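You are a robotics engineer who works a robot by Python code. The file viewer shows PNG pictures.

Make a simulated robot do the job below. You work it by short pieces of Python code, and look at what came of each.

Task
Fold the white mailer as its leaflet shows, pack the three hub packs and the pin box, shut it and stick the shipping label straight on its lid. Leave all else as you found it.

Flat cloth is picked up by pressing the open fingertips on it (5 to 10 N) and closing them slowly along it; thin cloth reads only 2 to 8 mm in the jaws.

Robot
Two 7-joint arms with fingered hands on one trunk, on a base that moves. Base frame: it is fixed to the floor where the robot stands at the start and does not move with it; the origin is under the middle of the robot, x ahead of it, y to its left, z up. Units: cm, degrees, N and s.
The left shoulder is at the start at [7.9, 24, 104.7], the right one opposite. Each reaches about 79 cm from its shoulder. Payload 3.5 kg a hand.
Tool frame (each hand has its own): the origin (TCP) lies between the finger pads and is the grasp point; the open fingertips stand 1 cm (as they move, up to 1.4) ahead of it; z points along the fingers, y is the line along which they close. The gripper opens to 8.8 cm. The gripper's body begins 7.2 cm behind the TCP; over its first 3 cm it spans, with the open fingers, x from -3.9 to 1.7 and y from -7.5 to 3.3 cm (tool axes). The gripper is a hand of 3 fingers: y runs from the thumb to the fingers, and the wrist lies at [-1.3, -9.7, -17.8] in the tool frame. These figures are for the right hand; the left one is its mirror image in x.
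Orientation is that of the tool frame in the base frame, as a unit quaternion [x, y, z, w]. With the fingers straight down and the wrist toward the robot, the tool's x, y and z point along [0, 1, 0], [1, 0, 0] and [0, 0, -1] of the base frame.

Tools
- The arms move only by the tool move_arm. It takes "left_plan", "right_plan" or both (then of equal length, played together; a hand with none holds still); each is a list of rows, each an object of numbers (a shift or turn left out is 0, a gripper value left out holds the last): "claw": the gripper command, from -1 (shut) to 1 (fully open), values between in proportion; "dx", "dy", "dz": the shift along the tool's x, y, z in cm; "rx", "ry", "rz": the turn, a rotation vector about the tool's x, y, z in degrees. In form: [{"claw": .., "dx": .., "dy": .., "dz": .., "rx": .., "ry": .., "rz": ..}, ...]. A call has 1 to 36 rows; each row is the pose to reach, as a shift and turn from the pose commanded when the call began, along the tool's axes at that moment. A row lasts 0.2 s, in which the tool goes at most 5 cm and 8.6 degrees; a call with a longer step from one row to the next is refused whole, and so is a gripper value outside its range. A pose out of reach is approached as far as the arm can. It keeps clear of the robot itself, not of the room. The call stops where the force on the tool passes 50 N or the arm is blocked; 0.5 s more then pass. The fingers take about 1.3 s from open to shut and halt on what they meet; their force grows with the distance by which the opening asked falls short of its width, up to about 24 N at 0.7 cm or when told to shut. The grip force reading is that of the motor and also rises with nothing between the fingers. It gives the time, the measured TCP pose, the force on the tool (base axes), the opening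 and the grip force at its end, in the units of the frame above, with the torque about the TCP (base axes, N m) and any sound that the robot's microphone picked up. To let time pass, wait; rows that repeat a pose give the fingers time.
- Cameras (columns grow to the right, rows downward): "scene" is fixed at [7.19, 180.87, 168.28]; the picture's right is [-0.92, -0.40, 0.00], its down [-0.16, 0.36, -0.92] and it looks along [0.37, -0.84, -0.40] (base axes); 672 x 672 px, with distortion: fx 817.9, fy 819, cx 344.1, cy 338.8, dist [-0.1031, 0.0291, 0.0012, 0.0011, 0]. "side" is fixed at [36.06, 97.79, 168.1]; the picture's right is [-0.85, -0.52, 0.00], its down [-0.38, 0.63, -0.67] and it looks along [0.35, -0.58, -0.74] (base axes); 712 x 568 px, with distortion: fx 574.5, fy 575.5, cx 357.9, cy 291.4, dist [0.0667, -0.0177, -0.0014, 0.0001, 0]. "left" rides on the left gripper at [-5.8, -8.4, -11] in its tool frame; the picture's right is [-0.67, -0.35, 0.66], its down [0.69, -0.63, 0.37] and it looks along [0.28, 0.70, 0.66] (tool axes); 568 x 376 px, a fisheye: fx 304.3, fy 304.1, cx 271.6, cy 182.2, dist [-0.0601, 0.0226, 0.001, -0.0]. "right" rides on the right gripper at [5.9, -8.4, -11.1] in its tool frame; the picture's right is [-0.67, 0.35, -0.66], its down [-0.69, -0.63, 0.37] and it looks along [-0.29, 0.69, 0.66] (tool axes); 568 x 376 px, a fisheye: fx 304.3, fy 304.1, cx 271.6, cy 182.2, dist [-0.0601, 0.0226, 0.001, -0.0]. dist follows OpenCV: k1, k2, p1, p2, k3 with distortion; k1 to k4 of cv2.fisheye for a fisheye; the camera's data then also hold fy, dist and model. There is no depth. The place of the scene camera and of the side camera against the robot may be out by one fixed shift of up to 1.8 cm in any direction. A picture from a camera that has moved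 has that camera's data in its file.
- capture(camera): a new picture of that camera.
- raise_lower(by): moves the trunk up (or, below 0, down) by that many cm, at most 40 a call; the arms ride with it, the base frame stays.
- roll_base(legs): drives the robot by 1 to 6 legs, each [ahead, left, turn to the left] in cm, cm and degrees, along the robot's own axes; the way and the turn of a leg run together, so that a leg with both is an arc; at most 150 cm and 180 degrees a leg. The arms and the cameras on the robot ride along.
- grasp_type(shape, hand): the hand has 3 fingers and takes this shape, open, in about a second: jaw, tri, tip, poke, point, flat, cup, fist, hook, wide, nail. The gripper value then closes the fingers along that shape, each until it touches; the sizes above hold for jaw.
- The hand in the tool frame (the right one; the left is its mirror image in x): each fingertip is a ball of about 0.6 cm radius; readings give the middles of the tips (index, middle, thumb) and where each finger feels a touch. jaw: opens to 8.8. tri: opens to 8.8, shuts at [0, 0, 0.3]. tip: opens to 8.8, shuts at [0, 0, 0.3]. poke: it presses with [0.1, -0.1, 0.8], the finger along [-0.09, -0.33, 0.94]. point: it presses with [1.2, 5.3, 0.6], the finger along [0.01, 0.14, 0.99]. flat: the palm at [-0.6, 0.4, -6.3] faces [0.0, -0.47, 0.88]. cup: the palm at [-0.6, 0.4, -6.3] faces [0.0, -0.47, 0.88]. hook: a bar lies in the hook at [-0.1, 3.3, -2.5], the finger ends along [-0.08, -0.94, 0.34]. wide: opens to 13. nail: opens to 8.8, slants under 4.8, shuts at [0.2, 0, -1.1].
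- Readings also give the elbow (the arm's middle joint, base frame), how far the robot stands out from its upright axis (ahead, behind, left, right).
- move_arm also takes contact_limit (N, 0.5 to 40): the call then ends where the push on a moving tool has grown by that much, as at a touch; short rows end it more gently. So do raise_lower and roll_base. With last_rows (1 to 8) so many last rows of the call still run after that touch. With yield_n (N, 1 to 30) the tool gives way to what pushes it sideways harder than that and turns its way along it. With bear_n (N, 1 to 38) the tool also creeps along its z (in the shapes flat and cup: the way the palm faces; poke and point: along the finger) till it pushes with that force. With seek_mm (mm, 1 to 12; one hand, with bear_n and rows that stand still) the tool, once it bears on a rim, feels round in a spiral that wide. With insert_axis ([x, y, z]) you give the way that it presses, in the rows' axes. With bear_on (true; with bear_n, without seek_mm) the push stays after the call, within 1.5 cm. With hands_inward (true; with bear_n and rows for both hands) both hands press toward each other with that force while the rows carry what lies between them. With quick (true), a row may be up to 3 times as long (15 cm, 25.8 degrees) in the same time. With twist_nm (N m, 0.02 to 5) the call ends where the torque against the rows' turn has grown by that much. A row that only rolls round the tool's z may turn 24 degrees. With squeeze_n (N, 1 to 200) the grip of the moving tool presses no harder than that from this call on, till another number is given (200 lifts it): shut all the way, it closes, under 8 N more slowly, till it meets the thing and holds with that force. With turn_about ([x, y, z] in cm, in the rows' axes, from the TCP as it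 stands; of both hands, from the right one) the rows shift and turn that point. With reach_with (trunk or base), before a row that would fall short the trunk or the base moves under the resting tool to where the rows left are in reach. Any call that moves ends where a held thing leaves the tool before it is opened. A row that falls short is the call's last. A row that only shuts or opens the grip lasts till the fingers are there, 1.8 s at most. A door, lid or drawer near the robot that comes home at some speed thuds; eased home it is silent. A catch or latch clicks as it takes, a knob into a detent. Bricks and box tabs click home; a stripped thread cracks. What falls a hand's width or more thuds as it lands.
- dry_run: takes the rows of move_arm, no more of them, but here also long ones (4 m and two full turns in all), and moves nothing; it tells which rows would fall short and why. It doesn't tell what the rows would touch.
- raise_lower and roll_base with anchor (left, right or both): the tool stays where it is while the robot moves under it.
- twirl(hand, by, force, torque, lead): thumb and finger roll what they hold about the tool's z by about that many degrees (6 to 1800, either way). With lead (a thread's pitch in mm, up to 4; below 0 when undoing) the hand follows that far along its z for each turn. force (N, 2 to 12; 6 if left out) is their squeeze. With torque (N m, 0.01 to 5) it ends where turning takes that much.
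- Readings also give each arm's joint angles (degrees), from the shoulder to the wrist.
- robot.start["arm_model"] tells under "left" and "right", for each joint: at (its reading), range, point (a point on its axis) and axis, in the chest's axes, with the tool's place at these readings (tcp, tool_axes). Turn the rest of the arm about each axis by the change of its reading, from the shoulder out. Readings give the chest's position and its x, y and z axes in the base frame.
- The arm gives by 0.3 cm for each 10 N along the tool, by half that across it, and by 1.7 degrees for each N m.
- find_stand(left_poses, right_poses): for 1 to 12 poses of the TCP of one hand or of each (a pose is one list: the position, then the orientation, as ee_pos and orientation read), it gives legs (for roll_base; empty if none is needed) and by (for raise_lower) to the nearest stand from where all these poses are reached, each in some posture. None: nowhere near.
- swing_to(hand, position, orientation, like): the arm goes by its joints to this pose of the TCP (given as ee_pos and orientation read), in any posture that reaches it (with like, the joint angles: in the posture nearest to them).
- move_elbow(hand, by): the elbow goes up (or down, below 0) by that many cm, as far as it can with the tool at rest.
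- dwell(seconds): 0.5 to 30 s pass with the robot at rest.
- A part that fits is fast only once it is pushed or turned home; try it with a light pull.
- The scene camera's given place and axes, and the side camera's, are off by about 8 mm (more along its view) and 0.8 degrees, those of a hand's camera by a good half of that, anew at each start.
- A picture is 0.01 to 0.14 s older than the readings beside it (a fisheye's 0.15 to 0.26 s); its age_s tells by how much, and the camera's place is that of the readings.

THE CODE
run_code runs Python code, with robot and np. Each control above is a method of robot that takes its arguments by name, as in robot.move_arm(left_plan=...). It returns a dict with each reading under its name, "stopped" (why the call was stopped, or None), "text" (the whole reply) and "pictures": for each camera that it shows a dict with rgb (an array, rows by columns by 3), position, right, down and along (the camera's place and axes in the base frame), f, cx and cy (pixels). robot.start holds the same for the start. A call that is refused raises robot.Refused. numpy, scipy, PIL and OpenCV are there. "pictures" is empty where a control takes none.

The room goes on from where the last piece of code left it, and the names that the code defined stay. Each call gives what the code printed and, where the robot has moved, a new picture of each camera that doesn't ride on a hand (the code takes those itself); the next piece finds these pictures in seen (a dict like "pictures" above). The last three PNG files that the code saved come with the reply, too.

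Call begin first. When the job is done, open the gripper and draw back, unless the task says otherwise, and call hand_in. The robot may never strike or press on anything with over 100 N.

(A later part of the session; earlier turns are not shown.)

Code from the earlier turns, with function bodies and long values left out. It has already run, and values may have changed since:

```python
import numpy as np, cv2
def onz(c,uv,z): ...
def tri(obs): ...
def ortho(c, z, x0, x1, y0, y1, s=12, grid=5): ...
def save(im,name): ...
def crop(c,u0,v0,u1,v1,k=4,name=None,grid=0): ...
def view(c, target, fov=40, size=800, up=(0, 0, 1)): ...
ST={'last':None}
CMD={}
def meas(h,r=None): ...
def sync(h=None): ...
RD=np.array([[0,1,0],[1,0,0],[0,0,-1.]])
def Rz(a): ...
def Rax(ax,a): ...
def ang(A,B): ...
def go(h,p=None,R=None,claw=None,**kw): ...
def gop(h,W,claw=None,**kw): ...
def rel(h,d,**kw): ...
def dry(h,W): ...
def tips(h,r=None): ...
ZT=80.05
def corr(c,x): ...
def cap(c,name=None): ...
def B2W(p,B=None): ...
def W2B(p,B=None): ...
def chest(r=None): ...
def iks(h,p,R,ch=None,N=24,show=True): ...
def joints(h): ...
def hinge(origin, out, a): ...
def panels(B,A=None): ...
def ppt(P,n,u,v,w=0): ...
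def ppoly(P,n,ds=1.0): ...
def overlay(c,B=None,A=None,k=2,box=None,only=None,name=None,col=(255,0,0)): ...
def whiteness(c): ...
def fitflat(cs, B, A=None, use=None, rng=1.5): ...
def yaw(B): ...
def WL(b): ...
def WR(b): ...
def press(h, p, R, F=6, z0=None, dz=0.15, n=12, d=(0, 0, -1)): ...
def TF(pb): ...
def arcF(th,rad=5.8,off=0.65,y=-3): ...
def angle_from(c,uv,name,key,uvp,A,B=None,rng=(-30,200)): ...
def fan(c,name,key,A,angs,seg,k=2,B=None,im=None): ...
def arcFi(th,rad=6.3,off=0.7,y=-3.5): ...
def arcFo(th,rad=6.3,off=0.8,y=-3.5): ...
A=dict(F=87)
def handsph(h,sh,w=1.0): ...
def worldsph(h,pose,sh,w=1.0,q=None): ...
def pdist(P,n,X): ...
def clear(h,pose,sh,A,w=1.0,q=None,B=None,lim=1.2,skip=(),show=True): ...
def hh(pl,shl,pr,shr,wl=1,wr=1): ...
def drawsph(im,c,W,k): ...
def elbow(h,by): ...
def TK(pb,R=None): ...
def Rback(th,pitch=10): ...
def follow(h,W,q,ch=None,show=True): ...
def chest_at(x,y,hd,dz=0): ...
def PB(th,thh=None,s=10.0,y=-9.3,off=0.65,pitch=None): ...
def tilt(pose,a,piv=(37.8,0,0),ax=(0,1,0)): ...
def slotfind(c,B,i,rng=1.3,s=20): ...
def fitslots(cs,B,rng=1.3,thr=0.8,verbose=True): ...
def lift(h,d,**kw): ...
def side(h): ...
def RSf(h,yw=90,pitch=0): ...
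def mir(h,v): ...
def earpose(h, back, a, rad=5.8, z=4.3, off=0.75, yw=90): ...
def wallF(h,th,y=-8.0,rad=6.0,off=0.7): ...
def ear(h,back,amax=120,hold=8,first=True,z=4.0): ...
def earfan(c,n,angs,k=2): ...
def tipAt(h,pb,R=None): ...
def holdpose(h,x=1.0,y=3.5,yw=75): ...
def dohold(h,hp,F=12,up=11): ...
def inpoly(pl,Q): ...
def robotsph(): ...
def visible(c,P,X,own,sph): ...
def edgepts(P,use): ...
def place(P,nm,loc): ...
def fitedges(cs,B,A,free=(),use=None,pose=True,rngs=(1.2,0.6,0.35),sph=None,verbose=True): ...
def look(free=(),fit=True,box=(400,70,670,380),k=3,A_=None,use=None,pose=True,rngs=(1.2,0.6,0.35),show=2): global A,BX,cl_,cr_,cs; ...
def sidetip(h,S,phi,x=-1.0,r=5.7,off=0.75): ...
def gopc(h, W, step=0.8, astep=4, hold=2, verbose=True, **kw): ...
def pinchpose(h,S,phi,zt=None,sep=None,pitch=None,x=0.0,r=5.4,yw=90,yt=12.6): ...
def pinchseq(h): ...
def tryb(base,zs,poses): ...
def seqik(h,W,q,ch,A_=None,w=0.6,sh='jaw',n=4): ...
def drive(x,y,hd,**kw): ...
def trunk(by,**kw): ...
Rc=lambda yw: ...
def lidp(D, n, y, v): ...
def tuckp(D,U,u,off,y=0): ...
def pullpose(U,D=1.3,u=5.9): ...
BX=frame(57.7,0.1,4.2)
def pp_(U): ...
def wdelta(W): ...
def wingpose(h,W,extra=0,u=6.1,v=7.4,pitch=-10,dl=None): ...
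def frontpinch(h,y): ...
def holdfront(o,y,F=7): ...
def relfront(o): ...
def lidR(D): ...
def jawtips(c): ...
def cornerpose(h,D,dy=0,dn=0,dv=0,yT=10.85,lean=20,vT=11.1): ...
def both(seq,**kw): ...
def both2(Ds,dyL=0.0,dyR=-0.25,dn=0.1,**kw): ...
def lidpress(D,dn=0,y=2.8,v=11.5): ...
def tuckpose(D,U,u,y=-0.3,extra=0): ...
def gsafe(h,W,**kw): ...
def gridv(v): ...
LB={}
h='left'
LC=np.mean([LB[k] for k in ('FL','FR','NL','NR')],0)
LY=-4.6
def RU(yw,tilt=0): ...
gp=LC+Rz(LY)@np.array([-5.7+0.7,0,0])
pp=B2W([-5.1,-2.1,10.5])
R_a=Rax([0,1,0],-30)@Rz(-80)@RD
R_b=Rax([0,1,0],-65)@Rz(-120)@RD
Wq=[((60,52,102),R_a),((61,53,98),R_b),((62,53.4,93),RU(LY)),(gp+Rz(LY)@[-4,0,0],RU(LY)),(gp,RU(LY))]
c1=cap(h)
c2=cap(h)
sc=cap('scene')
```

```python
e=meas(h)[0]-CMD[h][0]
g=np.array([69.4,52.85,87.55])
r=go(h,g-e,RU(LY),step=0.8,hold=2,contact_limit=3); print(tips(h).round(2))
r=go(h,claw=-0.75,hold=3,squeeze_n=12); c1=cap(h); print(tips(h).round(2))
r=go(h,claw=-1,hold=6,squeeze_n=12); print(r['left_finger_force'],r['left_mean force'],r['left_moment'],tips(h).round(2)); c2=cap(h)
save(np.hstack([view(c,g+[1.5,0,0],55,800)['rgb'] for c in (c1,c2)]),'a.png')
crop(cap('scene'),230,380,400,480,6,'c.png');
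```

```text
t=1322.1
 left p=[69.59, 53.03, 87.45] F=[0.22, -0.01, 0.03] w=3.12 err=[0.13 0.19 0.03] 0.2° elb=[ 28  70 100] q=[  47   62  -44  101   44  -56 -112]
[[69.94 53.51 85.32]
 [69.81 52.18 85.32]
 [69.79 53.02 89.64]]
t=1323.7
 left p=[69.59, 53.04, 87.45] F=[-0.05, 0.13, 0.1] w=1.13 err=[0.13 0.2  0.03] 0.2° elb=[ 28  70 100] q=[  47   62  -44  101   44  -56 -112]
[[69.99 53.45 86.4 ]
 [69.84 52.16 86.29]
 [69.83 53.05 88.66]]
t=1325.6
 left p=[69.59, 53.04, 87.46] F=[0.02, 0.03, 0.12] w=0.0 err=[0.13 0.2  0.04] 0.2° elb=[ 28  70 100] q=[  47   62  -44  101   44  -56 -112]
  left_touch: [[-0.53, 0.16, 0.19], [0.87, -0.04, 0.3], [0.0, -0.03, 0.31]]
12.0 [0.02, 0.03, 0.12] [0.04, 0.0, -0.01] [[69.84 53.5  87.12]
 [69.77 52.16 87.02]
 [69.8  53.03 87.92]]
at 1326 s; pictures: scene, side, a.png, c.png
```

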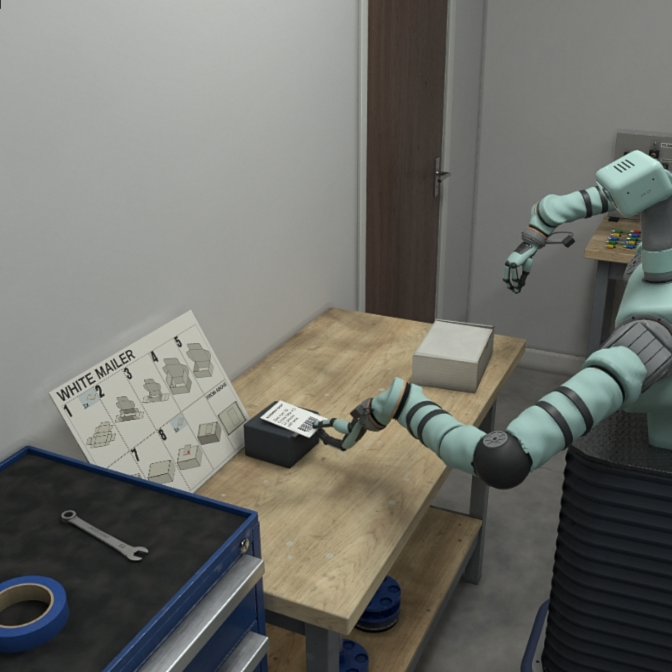

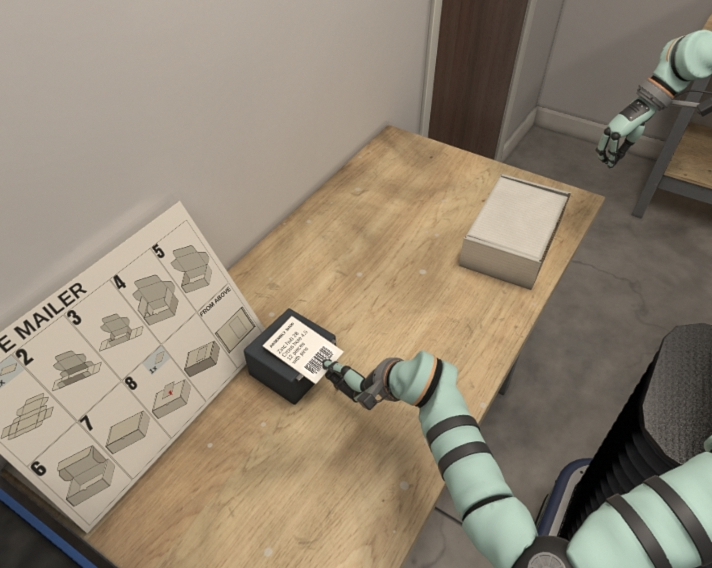

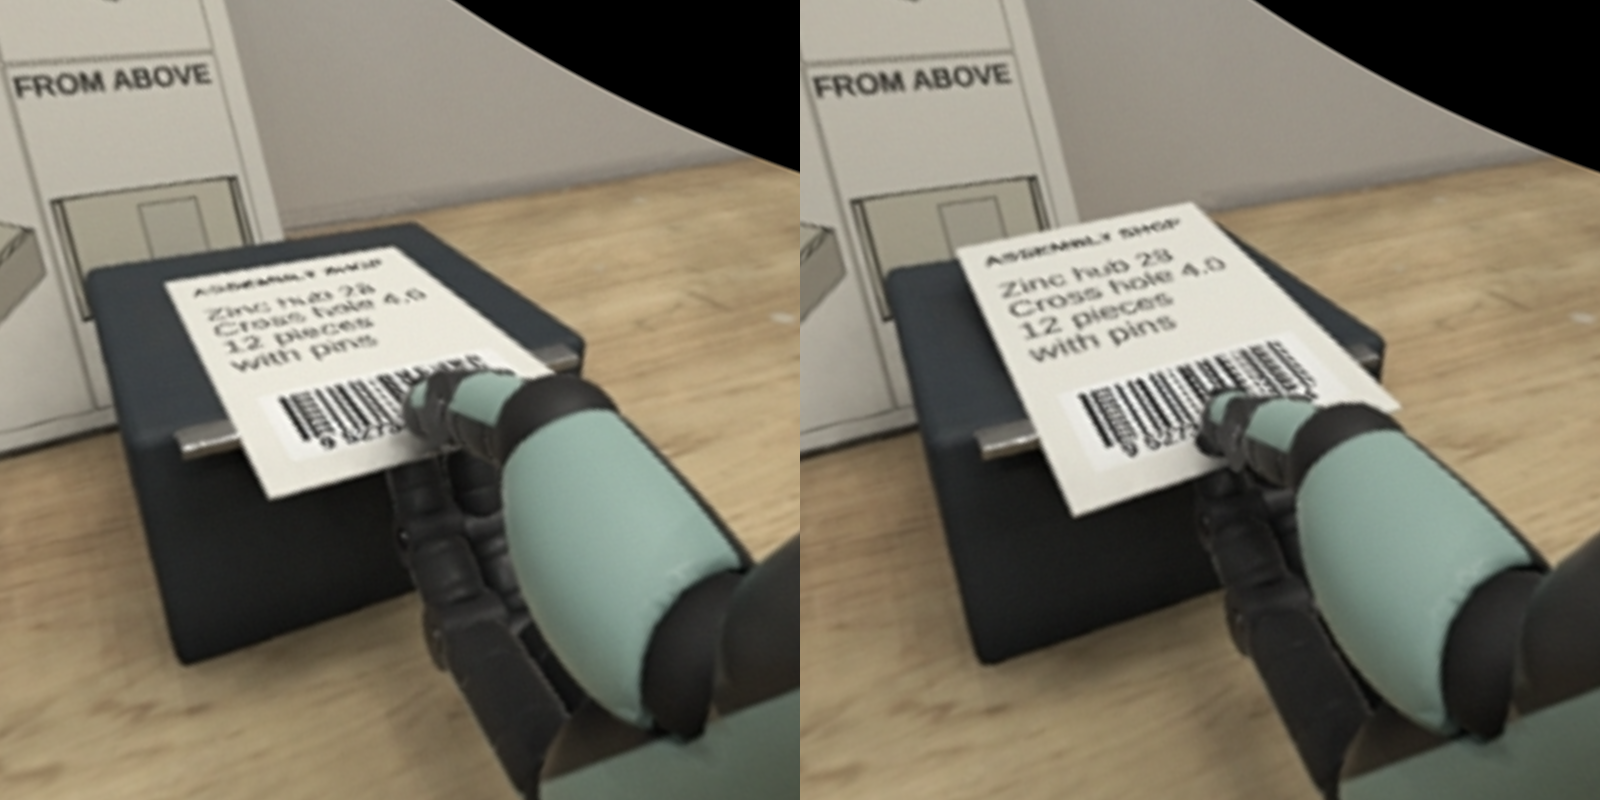

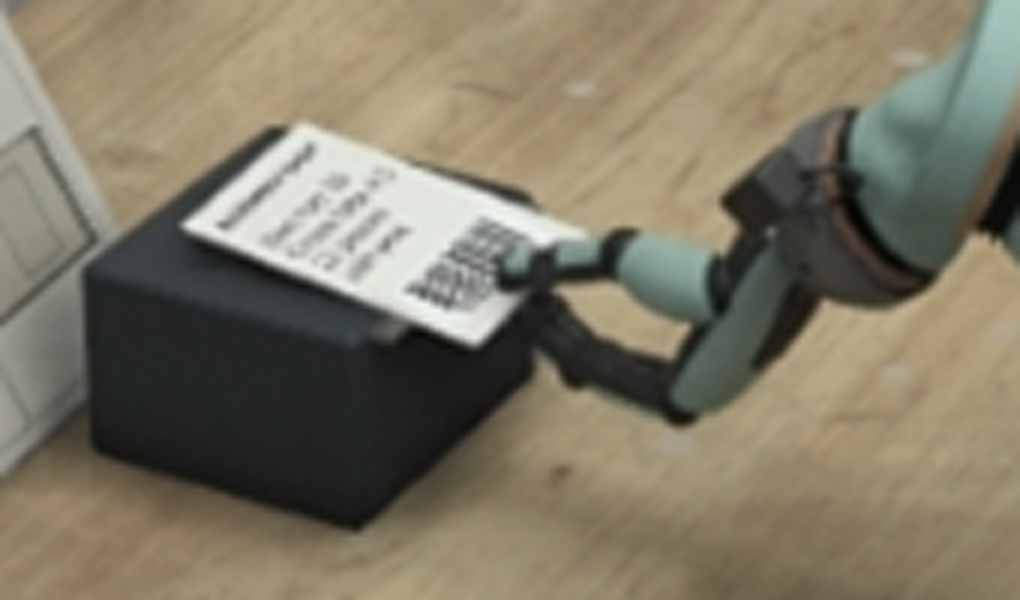

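```python
r=rel(h,[-0.5,0,1.5],step=0.5,hold=2,contact_limit=3)
r=rel(h,[-5,0,4],step=1.2,hold=3)
cl_=cap('left'); cs=cap('side')
pc=meas(h)[0]+[4.7,-0.3,0.6]
VW=[view(cl_,pc,52,800),view(cs,pc,11,800)]
def gridv(v):
    im=v['rgb'].copy()
    for u in range(0,800,50): cv2.line(im,(u,0),(u,8),(255,0,0),1); cv2.putText(im,str(u),(u-10,20),0,0.35,(255,0,0),1); cv2.line(im,(0,u),(8,u),(255,0,0),1); cv2.putText(im,str(u),(10,u+4),0,0.35,(255,0,0),1)
    return im
save(np.hstack([gridv(v) for v in VW]),'a.png')
```

```text
t=1327.0
 left p=[68.88, 52.82, 89.12] F=[-0.51, 0.15, -0.32] w=0.0 err=[-0.08 -0.02  0.2 ] 0.1° elb=[ 28  70 101] q=[  47   63  -41  104   46  -59 -112]
  left_touch: [[-0.53, 0.04, 0.21], [0.91, 0.02, 0.25], [0.02, -0.03, 0.21]]
t=1328.9
 left p=[64.03, 52.81, 93.12] F=[-0.07, 0.14, 0.25] w=0.0 err=[ 0.07 -0.03  0.2 ] 0.2° elb=[ 25  73 103] q=[  44   72  -38  118   50  -66 -104]
  left_touch: [[-0.57, 0.16, 0.21], [0.9, -0.08, 0.24], [0.04, -0.07, 0.26]]
at 1329 s; pictures: scene, side, a.png
```

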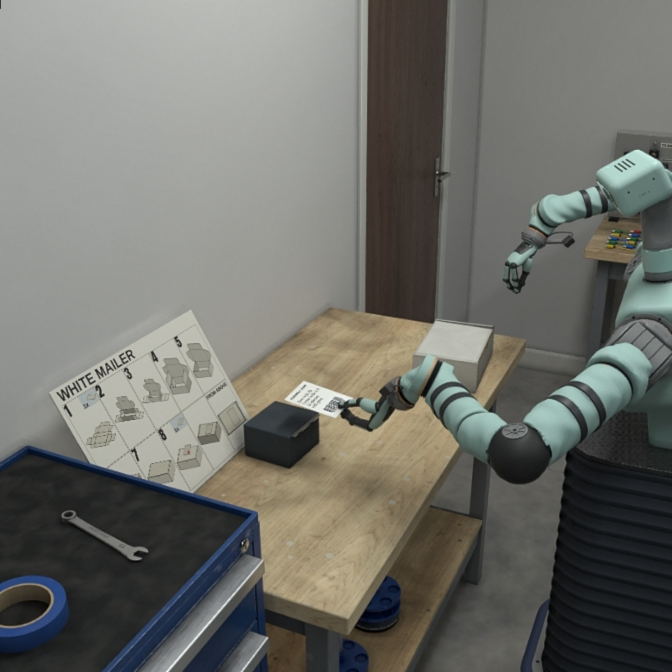

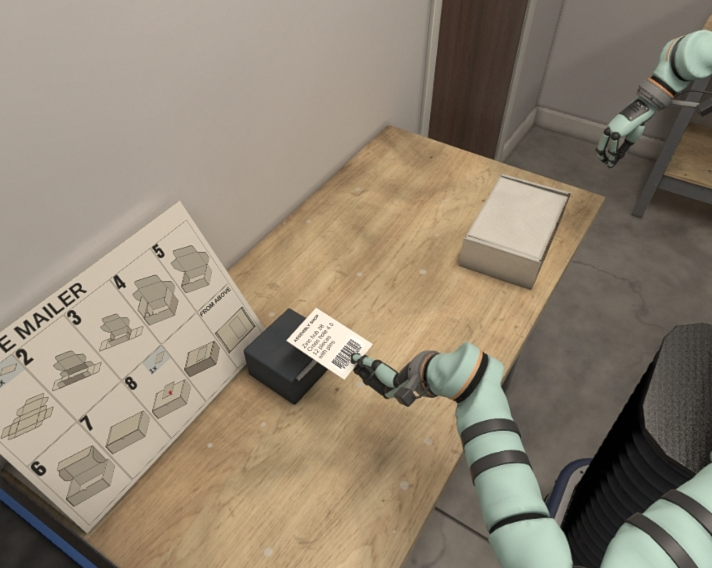

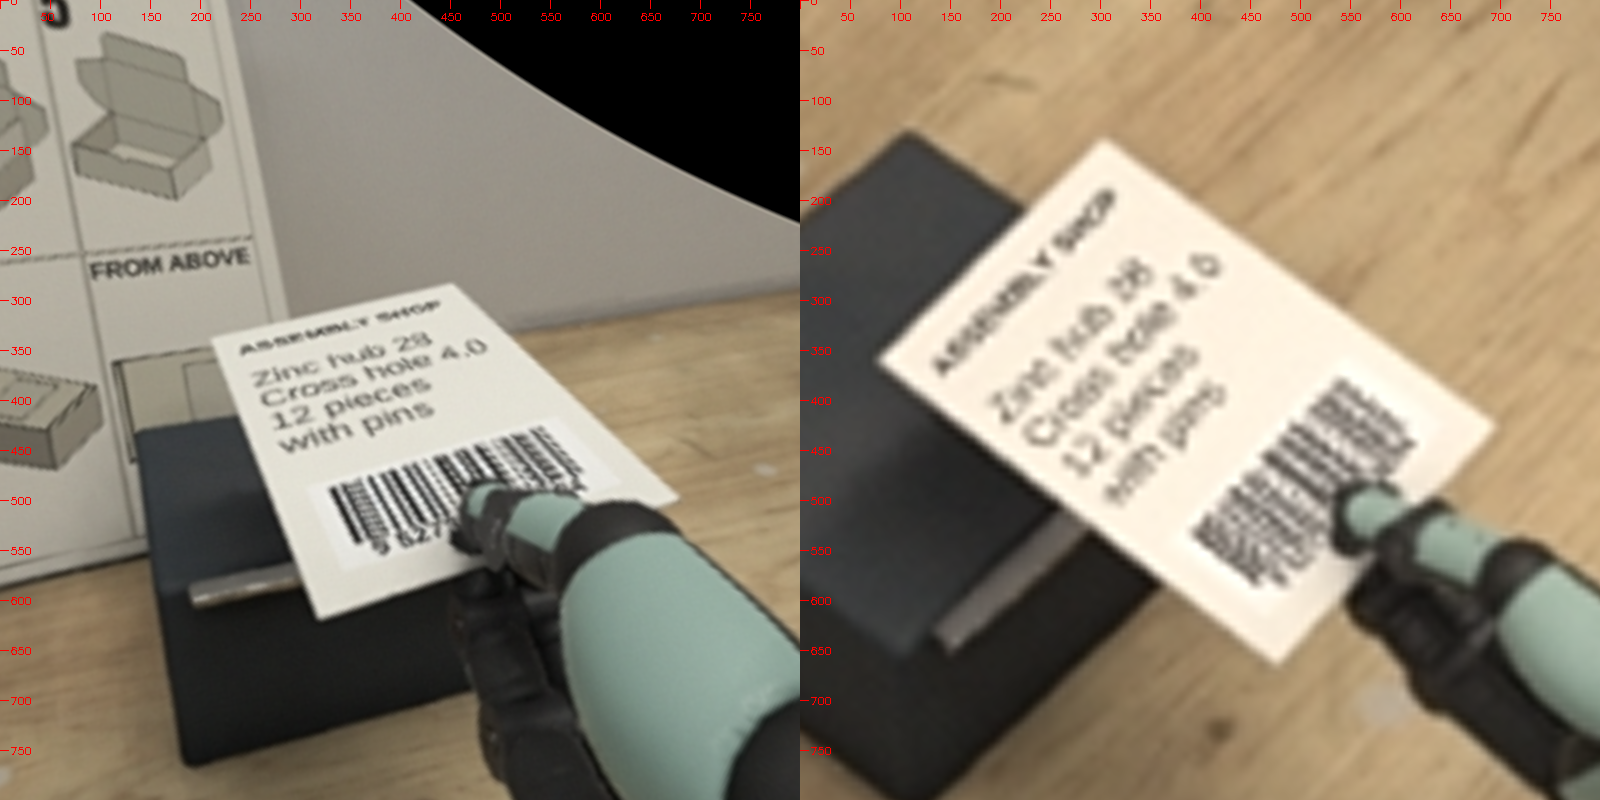

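```python
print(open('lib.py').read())
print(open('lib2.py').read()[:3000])
cor={'FL':((210,339),(76,361)),'FR':((453,282),(304,136)),'NR':((682,498),(697,427)),'NL':((321,620),(478,667))}
pL,RL=meas('left')
print(pL,RL)
for k,(a,b) in cor.items():
    o=tri([(VW[0],a),(VW[1],b)]); print(k,o)
```

```text
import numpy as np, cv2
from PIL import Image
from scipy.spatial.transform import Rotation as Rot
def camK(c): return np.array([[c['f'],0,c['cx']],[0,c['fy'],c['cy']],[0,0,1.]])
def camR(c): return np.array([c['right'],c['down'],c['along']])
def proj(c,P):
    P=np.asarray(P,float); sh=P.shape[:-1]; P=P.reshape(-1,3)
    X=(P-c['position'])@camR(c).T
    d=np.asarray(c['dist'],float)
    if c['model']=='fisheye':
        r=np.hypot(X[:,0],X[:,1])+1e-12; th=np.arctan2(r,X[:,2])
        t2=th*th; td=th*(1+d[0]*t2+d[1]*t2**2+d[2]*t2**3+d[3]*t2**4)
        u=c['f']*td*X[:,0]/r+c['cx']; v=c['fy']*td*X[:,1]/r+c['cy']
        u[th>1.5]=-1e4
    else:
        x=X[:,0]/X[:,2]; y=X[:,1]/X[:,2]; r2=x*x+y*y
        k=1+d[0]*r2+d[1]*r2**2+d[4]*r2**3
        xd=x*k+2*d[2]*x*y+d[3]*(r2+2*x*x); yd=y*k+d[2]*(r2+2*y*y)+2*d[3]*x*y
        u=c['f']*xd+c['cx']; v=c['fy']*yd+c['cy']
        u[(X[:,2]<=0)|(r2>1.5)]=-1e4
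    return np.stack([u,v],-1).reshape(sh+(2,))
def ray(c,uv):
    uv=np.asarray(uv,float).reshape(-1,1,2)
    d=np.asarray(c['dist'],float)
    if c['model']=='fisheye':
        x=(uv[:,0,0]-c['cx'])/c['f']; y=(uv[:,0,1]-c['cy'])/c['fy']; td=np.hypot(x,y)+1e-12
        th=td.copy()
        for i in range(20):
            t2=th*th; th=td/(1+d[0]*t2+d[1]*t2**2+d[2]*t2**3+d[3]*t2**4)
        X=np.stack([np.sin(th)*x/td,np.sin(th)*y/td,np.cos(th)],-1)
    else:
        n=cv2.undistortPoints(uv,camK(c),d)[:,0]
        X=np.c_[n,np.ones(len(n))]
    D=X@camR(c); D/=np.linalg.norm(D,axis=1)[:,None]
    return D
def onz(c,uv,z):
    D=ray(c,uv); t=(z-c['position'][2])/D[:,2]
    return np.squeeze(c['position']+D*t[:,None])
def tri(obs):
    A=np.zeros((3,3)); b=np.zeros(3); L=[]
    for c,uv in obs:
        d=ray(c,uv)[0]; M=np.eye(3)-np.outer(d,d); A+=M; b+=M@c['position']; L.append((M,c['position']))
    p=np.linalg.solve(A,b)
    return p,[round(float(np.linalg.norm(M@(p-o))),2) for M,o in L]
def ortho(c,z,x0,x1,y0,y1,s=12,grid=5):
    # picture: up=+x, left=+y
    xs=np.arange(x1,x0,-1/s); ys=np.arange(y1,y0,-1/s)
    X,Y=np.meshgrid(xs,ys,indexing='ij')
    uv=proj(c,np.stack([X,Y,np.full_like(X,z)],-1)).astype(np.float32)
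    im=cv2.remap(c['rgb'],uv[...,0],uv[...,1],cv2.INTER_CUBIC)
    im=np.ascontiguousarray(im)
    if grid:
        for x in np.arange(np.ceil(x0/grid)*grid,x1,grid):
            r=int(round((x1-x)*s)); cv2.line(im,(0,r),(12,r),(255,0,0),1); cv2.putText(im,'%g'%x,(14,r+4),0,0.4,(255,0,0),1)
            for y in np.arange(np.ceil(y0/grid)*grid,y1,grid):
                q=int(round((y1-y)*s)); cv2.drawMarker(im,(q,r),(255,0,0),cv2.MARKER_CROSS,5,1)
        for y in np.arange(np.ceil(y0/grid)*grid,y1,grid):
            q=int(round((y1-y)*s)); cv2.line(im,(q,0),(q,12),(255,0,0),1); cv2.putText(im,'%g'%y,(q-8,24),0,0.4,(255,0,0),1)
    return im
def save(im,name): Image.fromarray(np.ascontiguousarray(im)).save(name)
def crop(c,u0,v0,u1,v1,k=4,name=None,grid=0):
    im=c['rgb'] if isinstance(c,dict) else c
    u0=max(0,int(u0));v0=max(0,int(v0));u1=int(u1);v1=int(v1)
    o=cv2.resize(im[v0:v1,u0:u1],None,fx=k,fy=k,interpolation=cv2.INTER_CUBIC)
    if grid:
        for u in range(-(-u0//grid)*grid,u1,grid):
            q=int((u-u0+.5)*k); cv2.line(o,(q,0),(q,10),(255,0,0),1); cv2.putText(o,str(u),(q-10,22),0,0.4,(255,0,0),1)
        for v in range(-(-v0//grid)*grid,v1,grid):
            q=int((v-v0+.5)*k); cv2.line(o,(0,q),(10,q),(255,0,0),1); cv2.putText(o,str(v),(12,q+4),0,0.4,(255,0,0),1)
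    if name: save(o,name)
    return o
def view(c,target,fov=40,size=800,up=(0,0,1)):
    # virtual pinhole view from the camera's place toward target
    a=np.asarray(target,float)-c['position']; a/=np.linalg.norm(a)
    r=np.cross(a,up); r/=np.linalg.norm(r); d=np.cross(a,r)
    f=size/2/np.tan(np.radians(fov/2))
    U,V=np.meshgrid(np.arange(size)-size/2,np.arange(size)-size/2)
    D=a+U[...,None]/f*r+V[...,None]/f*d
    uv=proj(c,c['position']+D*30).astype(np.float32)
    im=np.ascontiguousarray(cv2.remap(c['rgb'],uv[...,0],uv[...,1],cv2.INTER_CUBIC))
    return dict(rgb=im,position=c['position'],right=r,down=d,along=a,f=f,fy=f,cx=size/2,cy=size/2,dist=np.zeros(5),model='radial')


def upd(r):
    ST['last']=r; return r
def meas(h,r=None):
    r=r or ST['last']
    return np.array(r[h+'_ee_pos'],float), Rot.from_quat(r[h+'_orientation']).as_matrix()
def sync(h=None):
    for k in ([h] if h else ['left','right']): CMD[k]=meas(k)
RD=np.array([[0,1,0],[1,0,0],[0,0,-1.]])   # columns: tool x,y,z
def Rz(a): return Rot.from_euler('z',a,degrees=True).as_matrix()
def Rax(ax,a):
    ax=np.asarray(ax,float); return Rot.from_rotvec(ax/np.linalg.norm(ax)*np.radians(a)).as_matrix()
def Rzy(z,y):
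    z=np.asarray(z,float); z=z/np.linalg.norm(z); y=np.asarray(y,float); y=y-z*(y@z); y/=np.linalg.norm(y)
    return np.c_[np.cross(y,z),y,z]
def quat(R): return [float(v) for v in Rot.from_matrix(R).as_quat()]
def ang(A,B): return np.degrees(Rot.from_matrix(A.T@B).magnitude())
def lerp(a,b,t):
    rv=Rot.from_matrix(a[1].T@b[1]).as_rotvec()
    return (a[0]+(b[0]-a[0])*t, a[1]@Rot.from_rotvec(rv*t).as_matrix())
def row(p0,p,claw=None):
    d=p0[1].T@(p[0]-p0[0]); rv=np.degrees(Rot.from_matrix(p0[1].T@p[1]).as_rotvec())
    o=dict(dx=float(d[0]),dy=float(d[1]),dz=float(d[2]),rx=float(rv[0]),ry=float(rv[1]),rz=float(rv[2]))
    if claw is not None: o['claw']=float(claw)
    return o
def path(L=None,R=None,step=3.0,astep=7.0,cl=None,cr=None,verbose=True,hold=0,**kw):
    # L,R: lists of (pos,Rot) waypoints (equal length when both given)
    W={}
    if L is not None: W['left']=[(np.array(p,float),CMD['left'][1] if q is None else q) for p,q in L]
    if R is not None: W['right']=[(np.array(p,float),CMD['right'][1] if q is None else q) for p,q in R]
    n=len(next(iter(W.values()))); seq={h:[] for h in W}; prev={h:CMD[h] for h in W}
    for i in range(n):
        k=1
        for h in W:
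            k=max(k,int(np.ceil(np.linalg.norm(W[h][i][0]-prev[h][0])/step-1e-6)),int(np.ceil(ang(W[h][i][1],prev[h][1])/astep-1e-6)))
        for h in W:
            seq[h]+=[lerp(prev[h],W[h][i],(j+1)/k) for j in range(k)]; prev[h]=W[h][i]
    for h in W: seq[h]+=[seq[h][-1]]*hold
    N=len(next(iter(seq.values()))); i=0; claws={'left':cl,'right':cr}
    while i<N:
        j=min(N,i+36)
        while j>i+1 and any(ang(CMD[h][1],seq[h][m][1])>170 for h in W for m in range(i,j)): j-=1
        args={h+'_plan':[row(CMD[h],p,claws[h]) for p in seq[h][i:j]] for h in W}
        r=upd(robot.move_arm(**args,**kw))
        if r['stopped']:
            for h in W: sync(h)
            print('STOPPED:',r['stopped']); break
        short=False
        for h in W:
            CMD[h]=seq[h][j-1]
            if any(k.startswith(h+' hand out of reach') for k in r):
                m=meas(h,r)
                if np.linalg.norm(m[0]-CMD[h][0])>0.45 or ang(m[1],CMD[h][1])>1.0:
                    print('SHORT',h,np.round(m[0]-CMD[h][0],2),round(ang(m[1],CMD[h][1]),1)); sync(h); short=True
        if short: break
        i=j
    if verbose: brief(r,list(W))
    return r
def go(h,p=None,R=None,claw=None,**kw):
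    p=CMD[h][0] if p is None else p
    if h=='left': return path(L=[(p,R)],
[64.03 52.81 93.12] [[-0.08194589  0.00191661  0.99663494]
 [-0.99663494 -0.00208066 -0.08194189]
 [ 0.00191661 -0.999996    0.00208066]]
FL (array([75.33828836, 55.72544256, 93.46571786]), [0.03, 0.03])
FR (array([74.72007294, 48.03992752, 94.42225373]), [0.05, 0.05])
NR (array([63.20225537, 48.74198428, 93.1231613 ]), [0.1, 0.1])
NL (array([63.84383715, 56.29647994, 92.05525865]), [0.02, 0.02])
at 1329 s; pictures: none, as the robot has not moved
```

```python
LC={k:tri([(VW[0],a),(VW[1],b)])[0] for k,(a,b) in cor.items()}
LT={k:(v-pL)@RL for k,v in LC.items()}
for k in LT: print(k,LT[k].round(2))
def labframe(C):
    c=np.mean(list(C.values()),0)
    ex=(C['FL']+C['FR']-C['NL']-C['NR']); ex/=np.linalg.norm(ex)
    ey=(C['FL']+C['NL']-C['FR']-C['NR']); ey-=ex*(ey@ex); ey/=np.linalg.norm(ey)
    return c,np.c_[ex,ey,np.cross(ex,ey)]
lc,lR=labframe(LT); print(lc.round(2)); print(lR.round(3))
print(tips('left'))
print(ST['last']['text'])
a=cap('side'); b=cap('scene')
save(cv2.resize(a['rgb'],None,fx=2,fy=2,interpolation=cv2.INTER_CUBIC),'a.png'); save(cv2.resize(b['rgb'],None,fx=1.6,fy=1.6,interpolation=cv2.INTER_CUBIC),'b.png')
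l=cap('left'); save(cv2.resize(l['rgb'],None,fx=2.5,fy=2.5,interpolation=cv2.INTER_CUBIC),'c.png')
```

```text
FL [-3.83 -0.33 11.03]
FR [ 3.88 -1.27 11.05]
NR [ 4.12  0.   -0.49]
NL [-3.46  1.06 -0.47]
[ 0.18 -0.14  5.28]
[[-0.026 -0.991 -0.128]
 [-0.115  0.131 -0.985]
 [ 0.993 -0.011 -0.117]]
[[64.36937732 53.14238787 92.63995695]
 [64.2814639  51.95596821 92.83225775]
 [64.23923116 52.80371565 93.58041593]]
clock: 1328.9
left_ee_pos: [64.03, 52.81, 93.12]
left_orientation: [0.479, -0.519, 0.521, -0.479]
left_wrist_force: [-0.4, 0.2, 0.9]
left_mean force: [-0.07, 0.14, 0.25]
left_moment: [-0.01, 0.01, 0.01]
left_width: 0.0
left_finger_force: 12.2
left_shape: jaw
left_fingertips: [[-0.36, 0.48, 0.31], [0.83, 0.29, 0.32], [-0.01, -0.46, 0.21]]
left_touch: [[-0.57, 0.16, 0.21], [0.9, -0.08, 0.24], [0.04, -0.07, 0.26]]
left_joint angles: [43.7, 72.0, -37.9, 117.8, 50.4, -65.8, -103.7]
left_elbow: [25.36, 73.37, 103.08]
right_ee_pos: [44.41, -8.54, 100.13]
right_orientation: [0.321, 0.947, 0.001, -0.003]
right_wrist_force: [0.1, -0.3, 0.7]
right_mean force: [0.03, 0.01, -0.03]
right_moment: [0.02, 0.01, -0.01]
right_width: 0.01
right_finger_force: 3.7
right_shape: jaw
right_fingertips: [[0.49, 0.19, 0.34], [-0.93, -0.11, 0.28], [-0.03, -0.69, 0.13]]
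right_joint angles: [48.3, 119.7, -39.2, 125.3, 147.5, -50.2, -22.8]
right_elbow: [13.17, -27.98, 124.03]
left joints allow a turn about the tool's z of: [210.0, -50.0]
trunk travel left (down, up): [-18.7, 26.7]
robot x, y, heading: [4.11, 23.26, 0.6]
stands out: [61.3, 25.4, 57.1, 58.5]
chest position: [7.08, 22.92, 110.77]
chest axes: [[0.9818, 0.0087, -0.1899], [-0.0089, 1.0, 0.0002], [0.1899, 0.0015, 0.9818]]
at 1329 s; pictures: a.png, b.png, c.png
```

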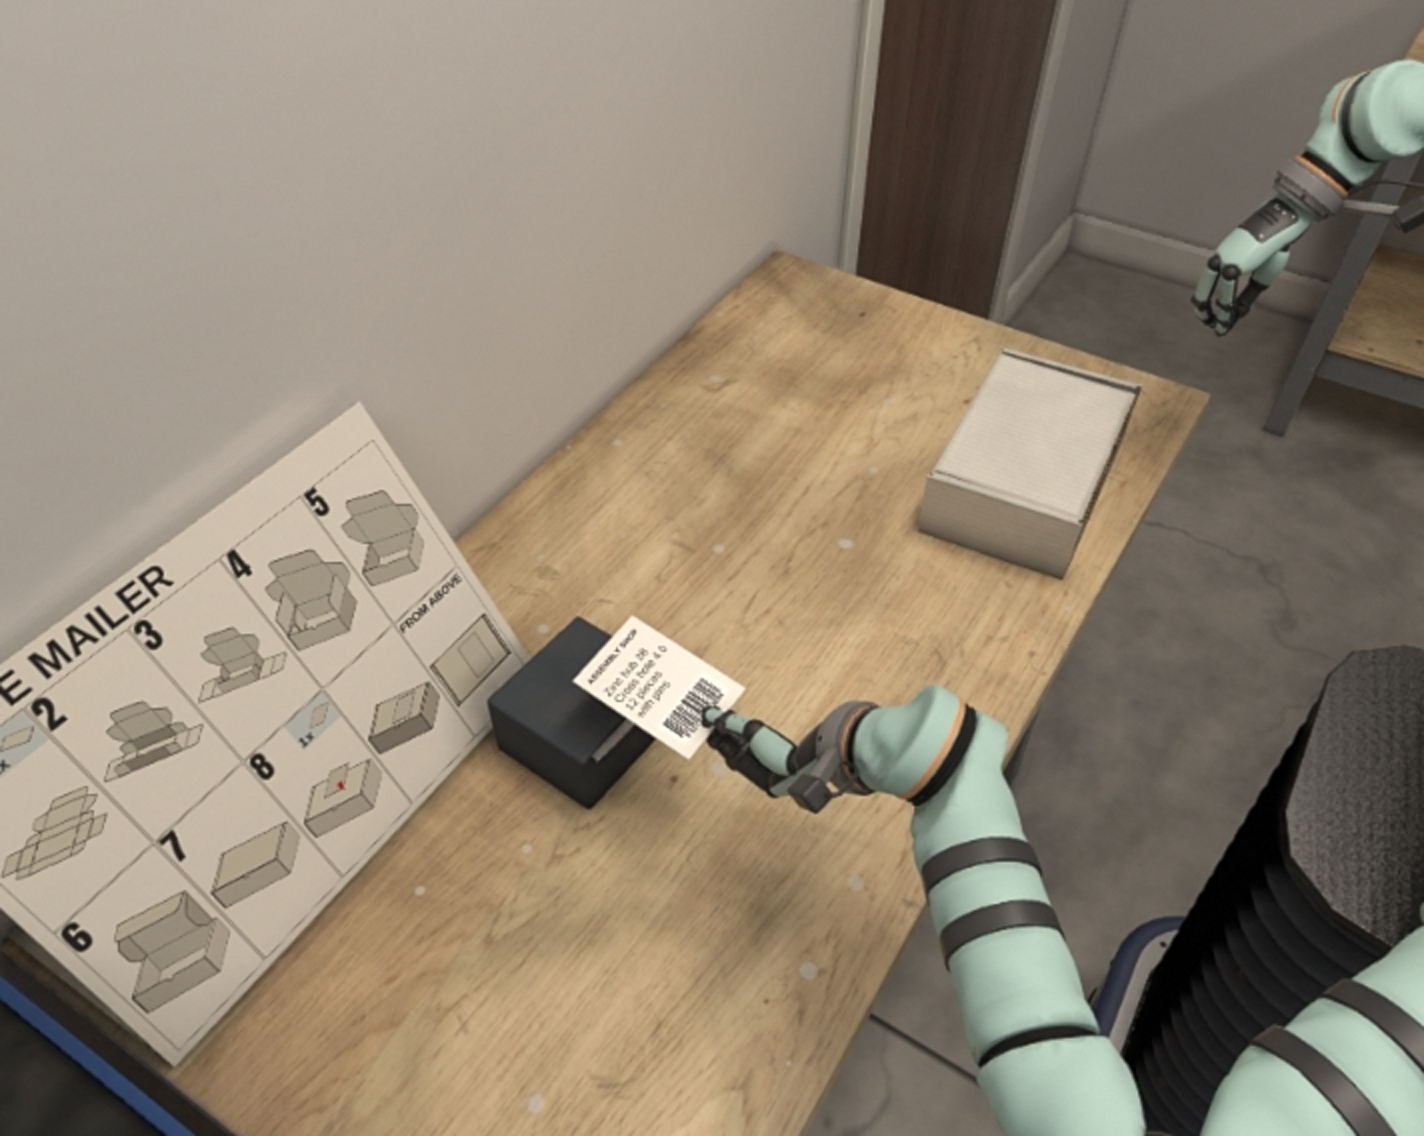

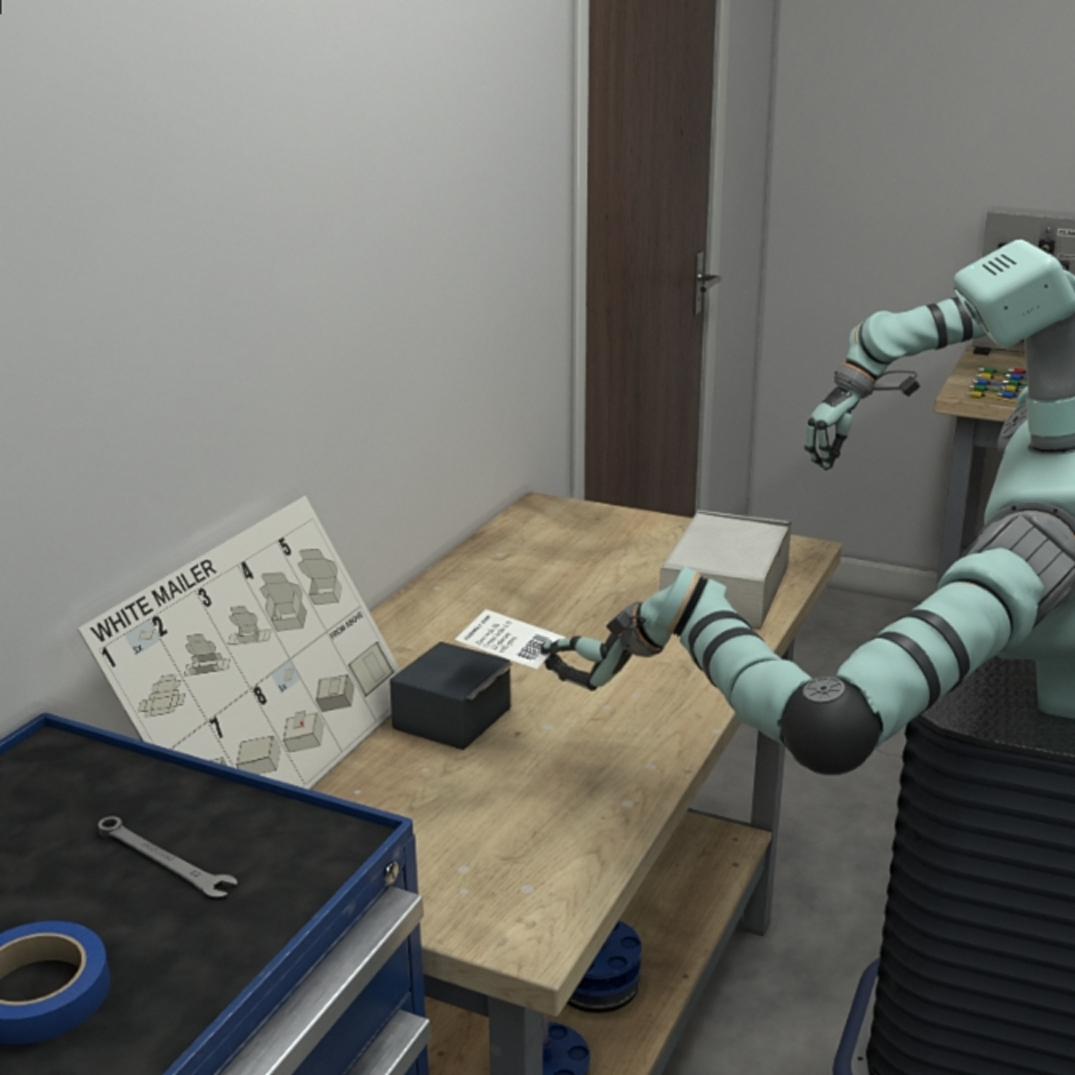

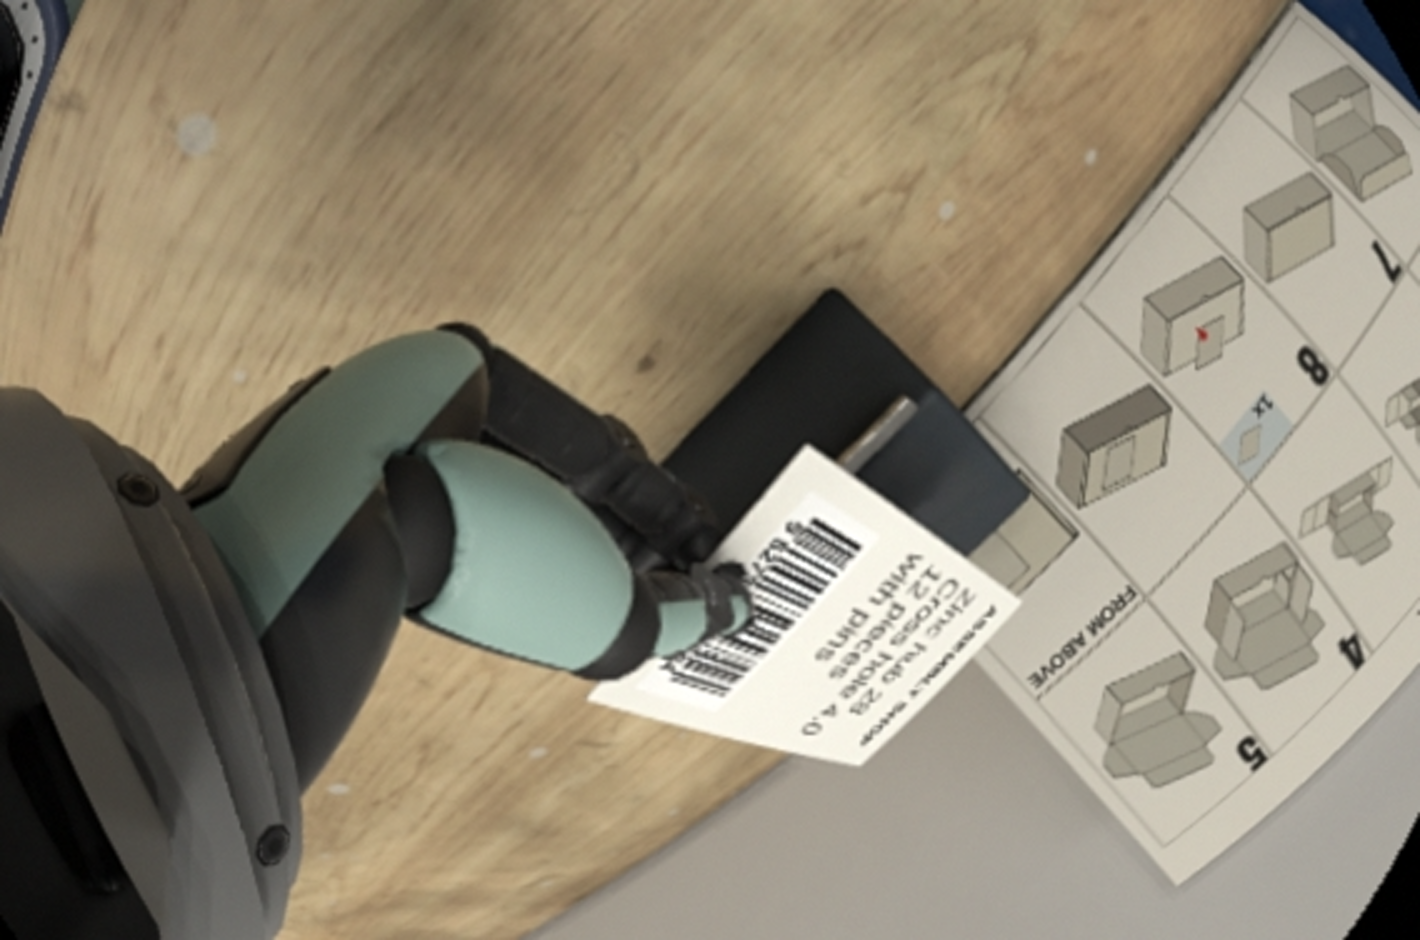

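```python
print('bench leg',onz(a,(638,215),0),'door',onz(a,(495,160),0), 'table corner',onz(a,(604,198),ZT),onz(a,(389,125),ZT))
# label in the tool frame, plane corrected by the touch points
n_=lR[:,2]; off=(np.array([0.04,0.0,0.25])-lc)@n_; print('plane off',off)
LCt=lc+n_*off+lR[:,0]*(-0.15); LRt=lR.copy()
LL,LW=11.45,7.65
def labpose(tilt,h=0.0,x=0.0,y=-2.03,dyaw=0,roll=0):
    # tool pose that puts the label's far edge (middle) at box (x+LL/2, y, 8.1+h), far end down by tilt
    Rl=Rz(dyaw)@Rax([0,1,0],tilt)@Rax([1,0,0],roll)
    c=np.array([x+LL/2,y,8.1+h])-Rl[:,0]*LL/2
    Rt=Rl@LRt.T
    return (B2W(c-Rt@LCt),BX[1]@Rt)
for t in (9,11,13):
    P=labpose(t); print(t,W2B(P[0]).round(2)); clear('left',P,'jaw',A,w=0.0)
print(A)
ch=chest_at(0,-8,0)
q=np.array(joints('left'))
p0=(pL+np.array([-4.1,-31.25,4]),RL)
seqik('left',[p0,labpose(11,5,y=8),labpose(11,5),labpose(11,0),labpose(11,1,x=-5)],q,ch,w=0.0)
```

```text
bench leg [ 3.57757571e+01 -1.34806361e+02 -2.84217094e-14] door [ 105.1041803  -141.10772761    0.        ] table corner [ 43.98665569 -25.55757398  80.05      ] [102.96681557 -26.6433398   80.05      ]
plane off 0.47378544045346827
9 [-4.96 -1.78  9.83]
left {'F:i1': 0.4, 'F:i2': 0.4, 'F:m1': -0.0, 'F:m2': -0.7, 'D:i1': 0.7, 'D:i2': 0.6, 'D:m1': 0.2, 'D:m2': -0.5, 'U:i1': 0.7, 'U:i2': 0.6, 'U:m1': 0.1, 'U:m2': -0.5}
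11 [-4.9  -1.78 10.2 ]
left {'F:i1': 0.8, 'F:i2': 0.9, 'F:m1': 0.0, 'F:m2': -0.5, 'D:i1': 1.1, 'D:i2': 1.1, 'D:m1': 0.2, 'D:m2': -0.2, 'U:i1': 1.1, 'U:i2': 1.1, 'U:m1': 0.2, 'U:m2': -0.2}
13 [-4.82 -1.78 10.57]
left {'F:m1': 0.1, 'F:m2': -0.1, 'D:m1': 0.4, 'D:m2': 0.2, 'U:m1': 0.4, 'U:m2': 0.2}
{'F': 90.7, 'K': 91.5, 'FL': 93, 'FR': 91, 'KL': 93, 'KR': 93, 'SL': 90, 'SR': 88.5, 'RL': 90, 'RR': 90, 'IL': 90, 'IR': 90, 'D': np.float64(89.57511470405024), 'WL': 88, 'WR': 88, 'U': 89}
[59.9 21.6 97.1] [  49.   77.  -38.  119.   57.  -68. -103.] e 0.0 mg 25 elb [ 22.  42. 106.] hand 9.5 SL arm 17.8 SL
[51.   8.2 95.2] [  85.   60.  -70.  130.   90. -114.  -55.] e 0.0 mg 14 elb [ 33.  33. 111.] hand 4.2 F arm 20.2 F
[51.9 -1.8 95.2] [ 105.   42.  -88.  117.   94. -106.  -46.] e 0.0 mg 27 elb [ 38.  22. 117.] hand 4.2 F arm 20.2 F
[51.9 -1.8 90.2] [ 100.   40.  -92.  116.   85. -103.  -44.] e 0.0 mg 28 elb [ 38.  22. 114.] hand -0.5 F arm 15.9 F
[46.9 -2.3 91.2] [ 106.   38.  -96.  125.   90. -106.  -32.] e 0.0 mg 19 elb [ 38.  20. 117.] hand 2.7 F arm 19.9 F
at 1329 s; pictures: none, as the robot has not moved
```

```python
sync()
r=go('left',CMD['left'][0]+np.array([-2,0,4.5]),step=1.5)
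r=drive(0,-8,0)
print(r['left_touch'] if 'left_touch' in r else None, joints('left'), joints('right'))
for t in (13,14,15,16):
    P=labpose(t); print(t,W2B(P[0]).round(2)); clear('left',P,'jaw',A,w=0.0)
```

```text
t=1330.3
 left p=[61.86, 52.89, 97.72] F=[0.7, -0.1, 0.6] w=0.0 err=[-0.17  0.08  0.1 ] 0.1° elb=[ 24  74 107] q=[  46   79  -35  124   58  -70 -101]
  left_touch: [[-0.48, 0.06, 0.26], [0.95, -0.1, 0.16], [0.05, 0.01, 0.24]]
base [0.41, -8.86, 0.3] None None L [57.98, 20.26, 97.57] R [39.95, -41.03, 100.21]
[[-0.5, 0.11, 0.21], [0.9, -0.12, 0.31], [-0.01, 0.01, 0.19]] [  45.7   78.6  -35.2  124.4   58.1  -69.6 -100.7] [ 48.3 119.7 -39.2 125.3 147.5 -50.2 -22.8]
13 [-4.82 -1.78 10.57]
left {'F:m1': 0.1, 'F:m2': -0.1, 'D:m1': 0.4, 'D:m2': 0.2, 'U:m1': 0.4, 'U:m2': 0.2}
14 [-4.77 -1.78 10.75]
left {'F:m1': 0.2, 'F:m2': 0.2, 'D:m1': 0.5, 'D:m2': 0.5, 'U:m1': 0.5, 'U:m2': 0.5}
15 [-4.72 -1.78 10.94]
left {'F:m1': 0.4, 'F:m2': 0.4, 'D:m1': 0.7, 'D:m2': 0.7, 'U:m1': 0.7, 'U:m2': 0.7}
16 [-4.67 -1.78 11.12]
left {'F:m1': 0.6, 'F:m2': 0.6, 'D:m1': 0.9, 'D:m2': 0.9, 'U:m1': 0.9, 'U:m2': 0.9}
at 1333 s; pictures: scene, side
```

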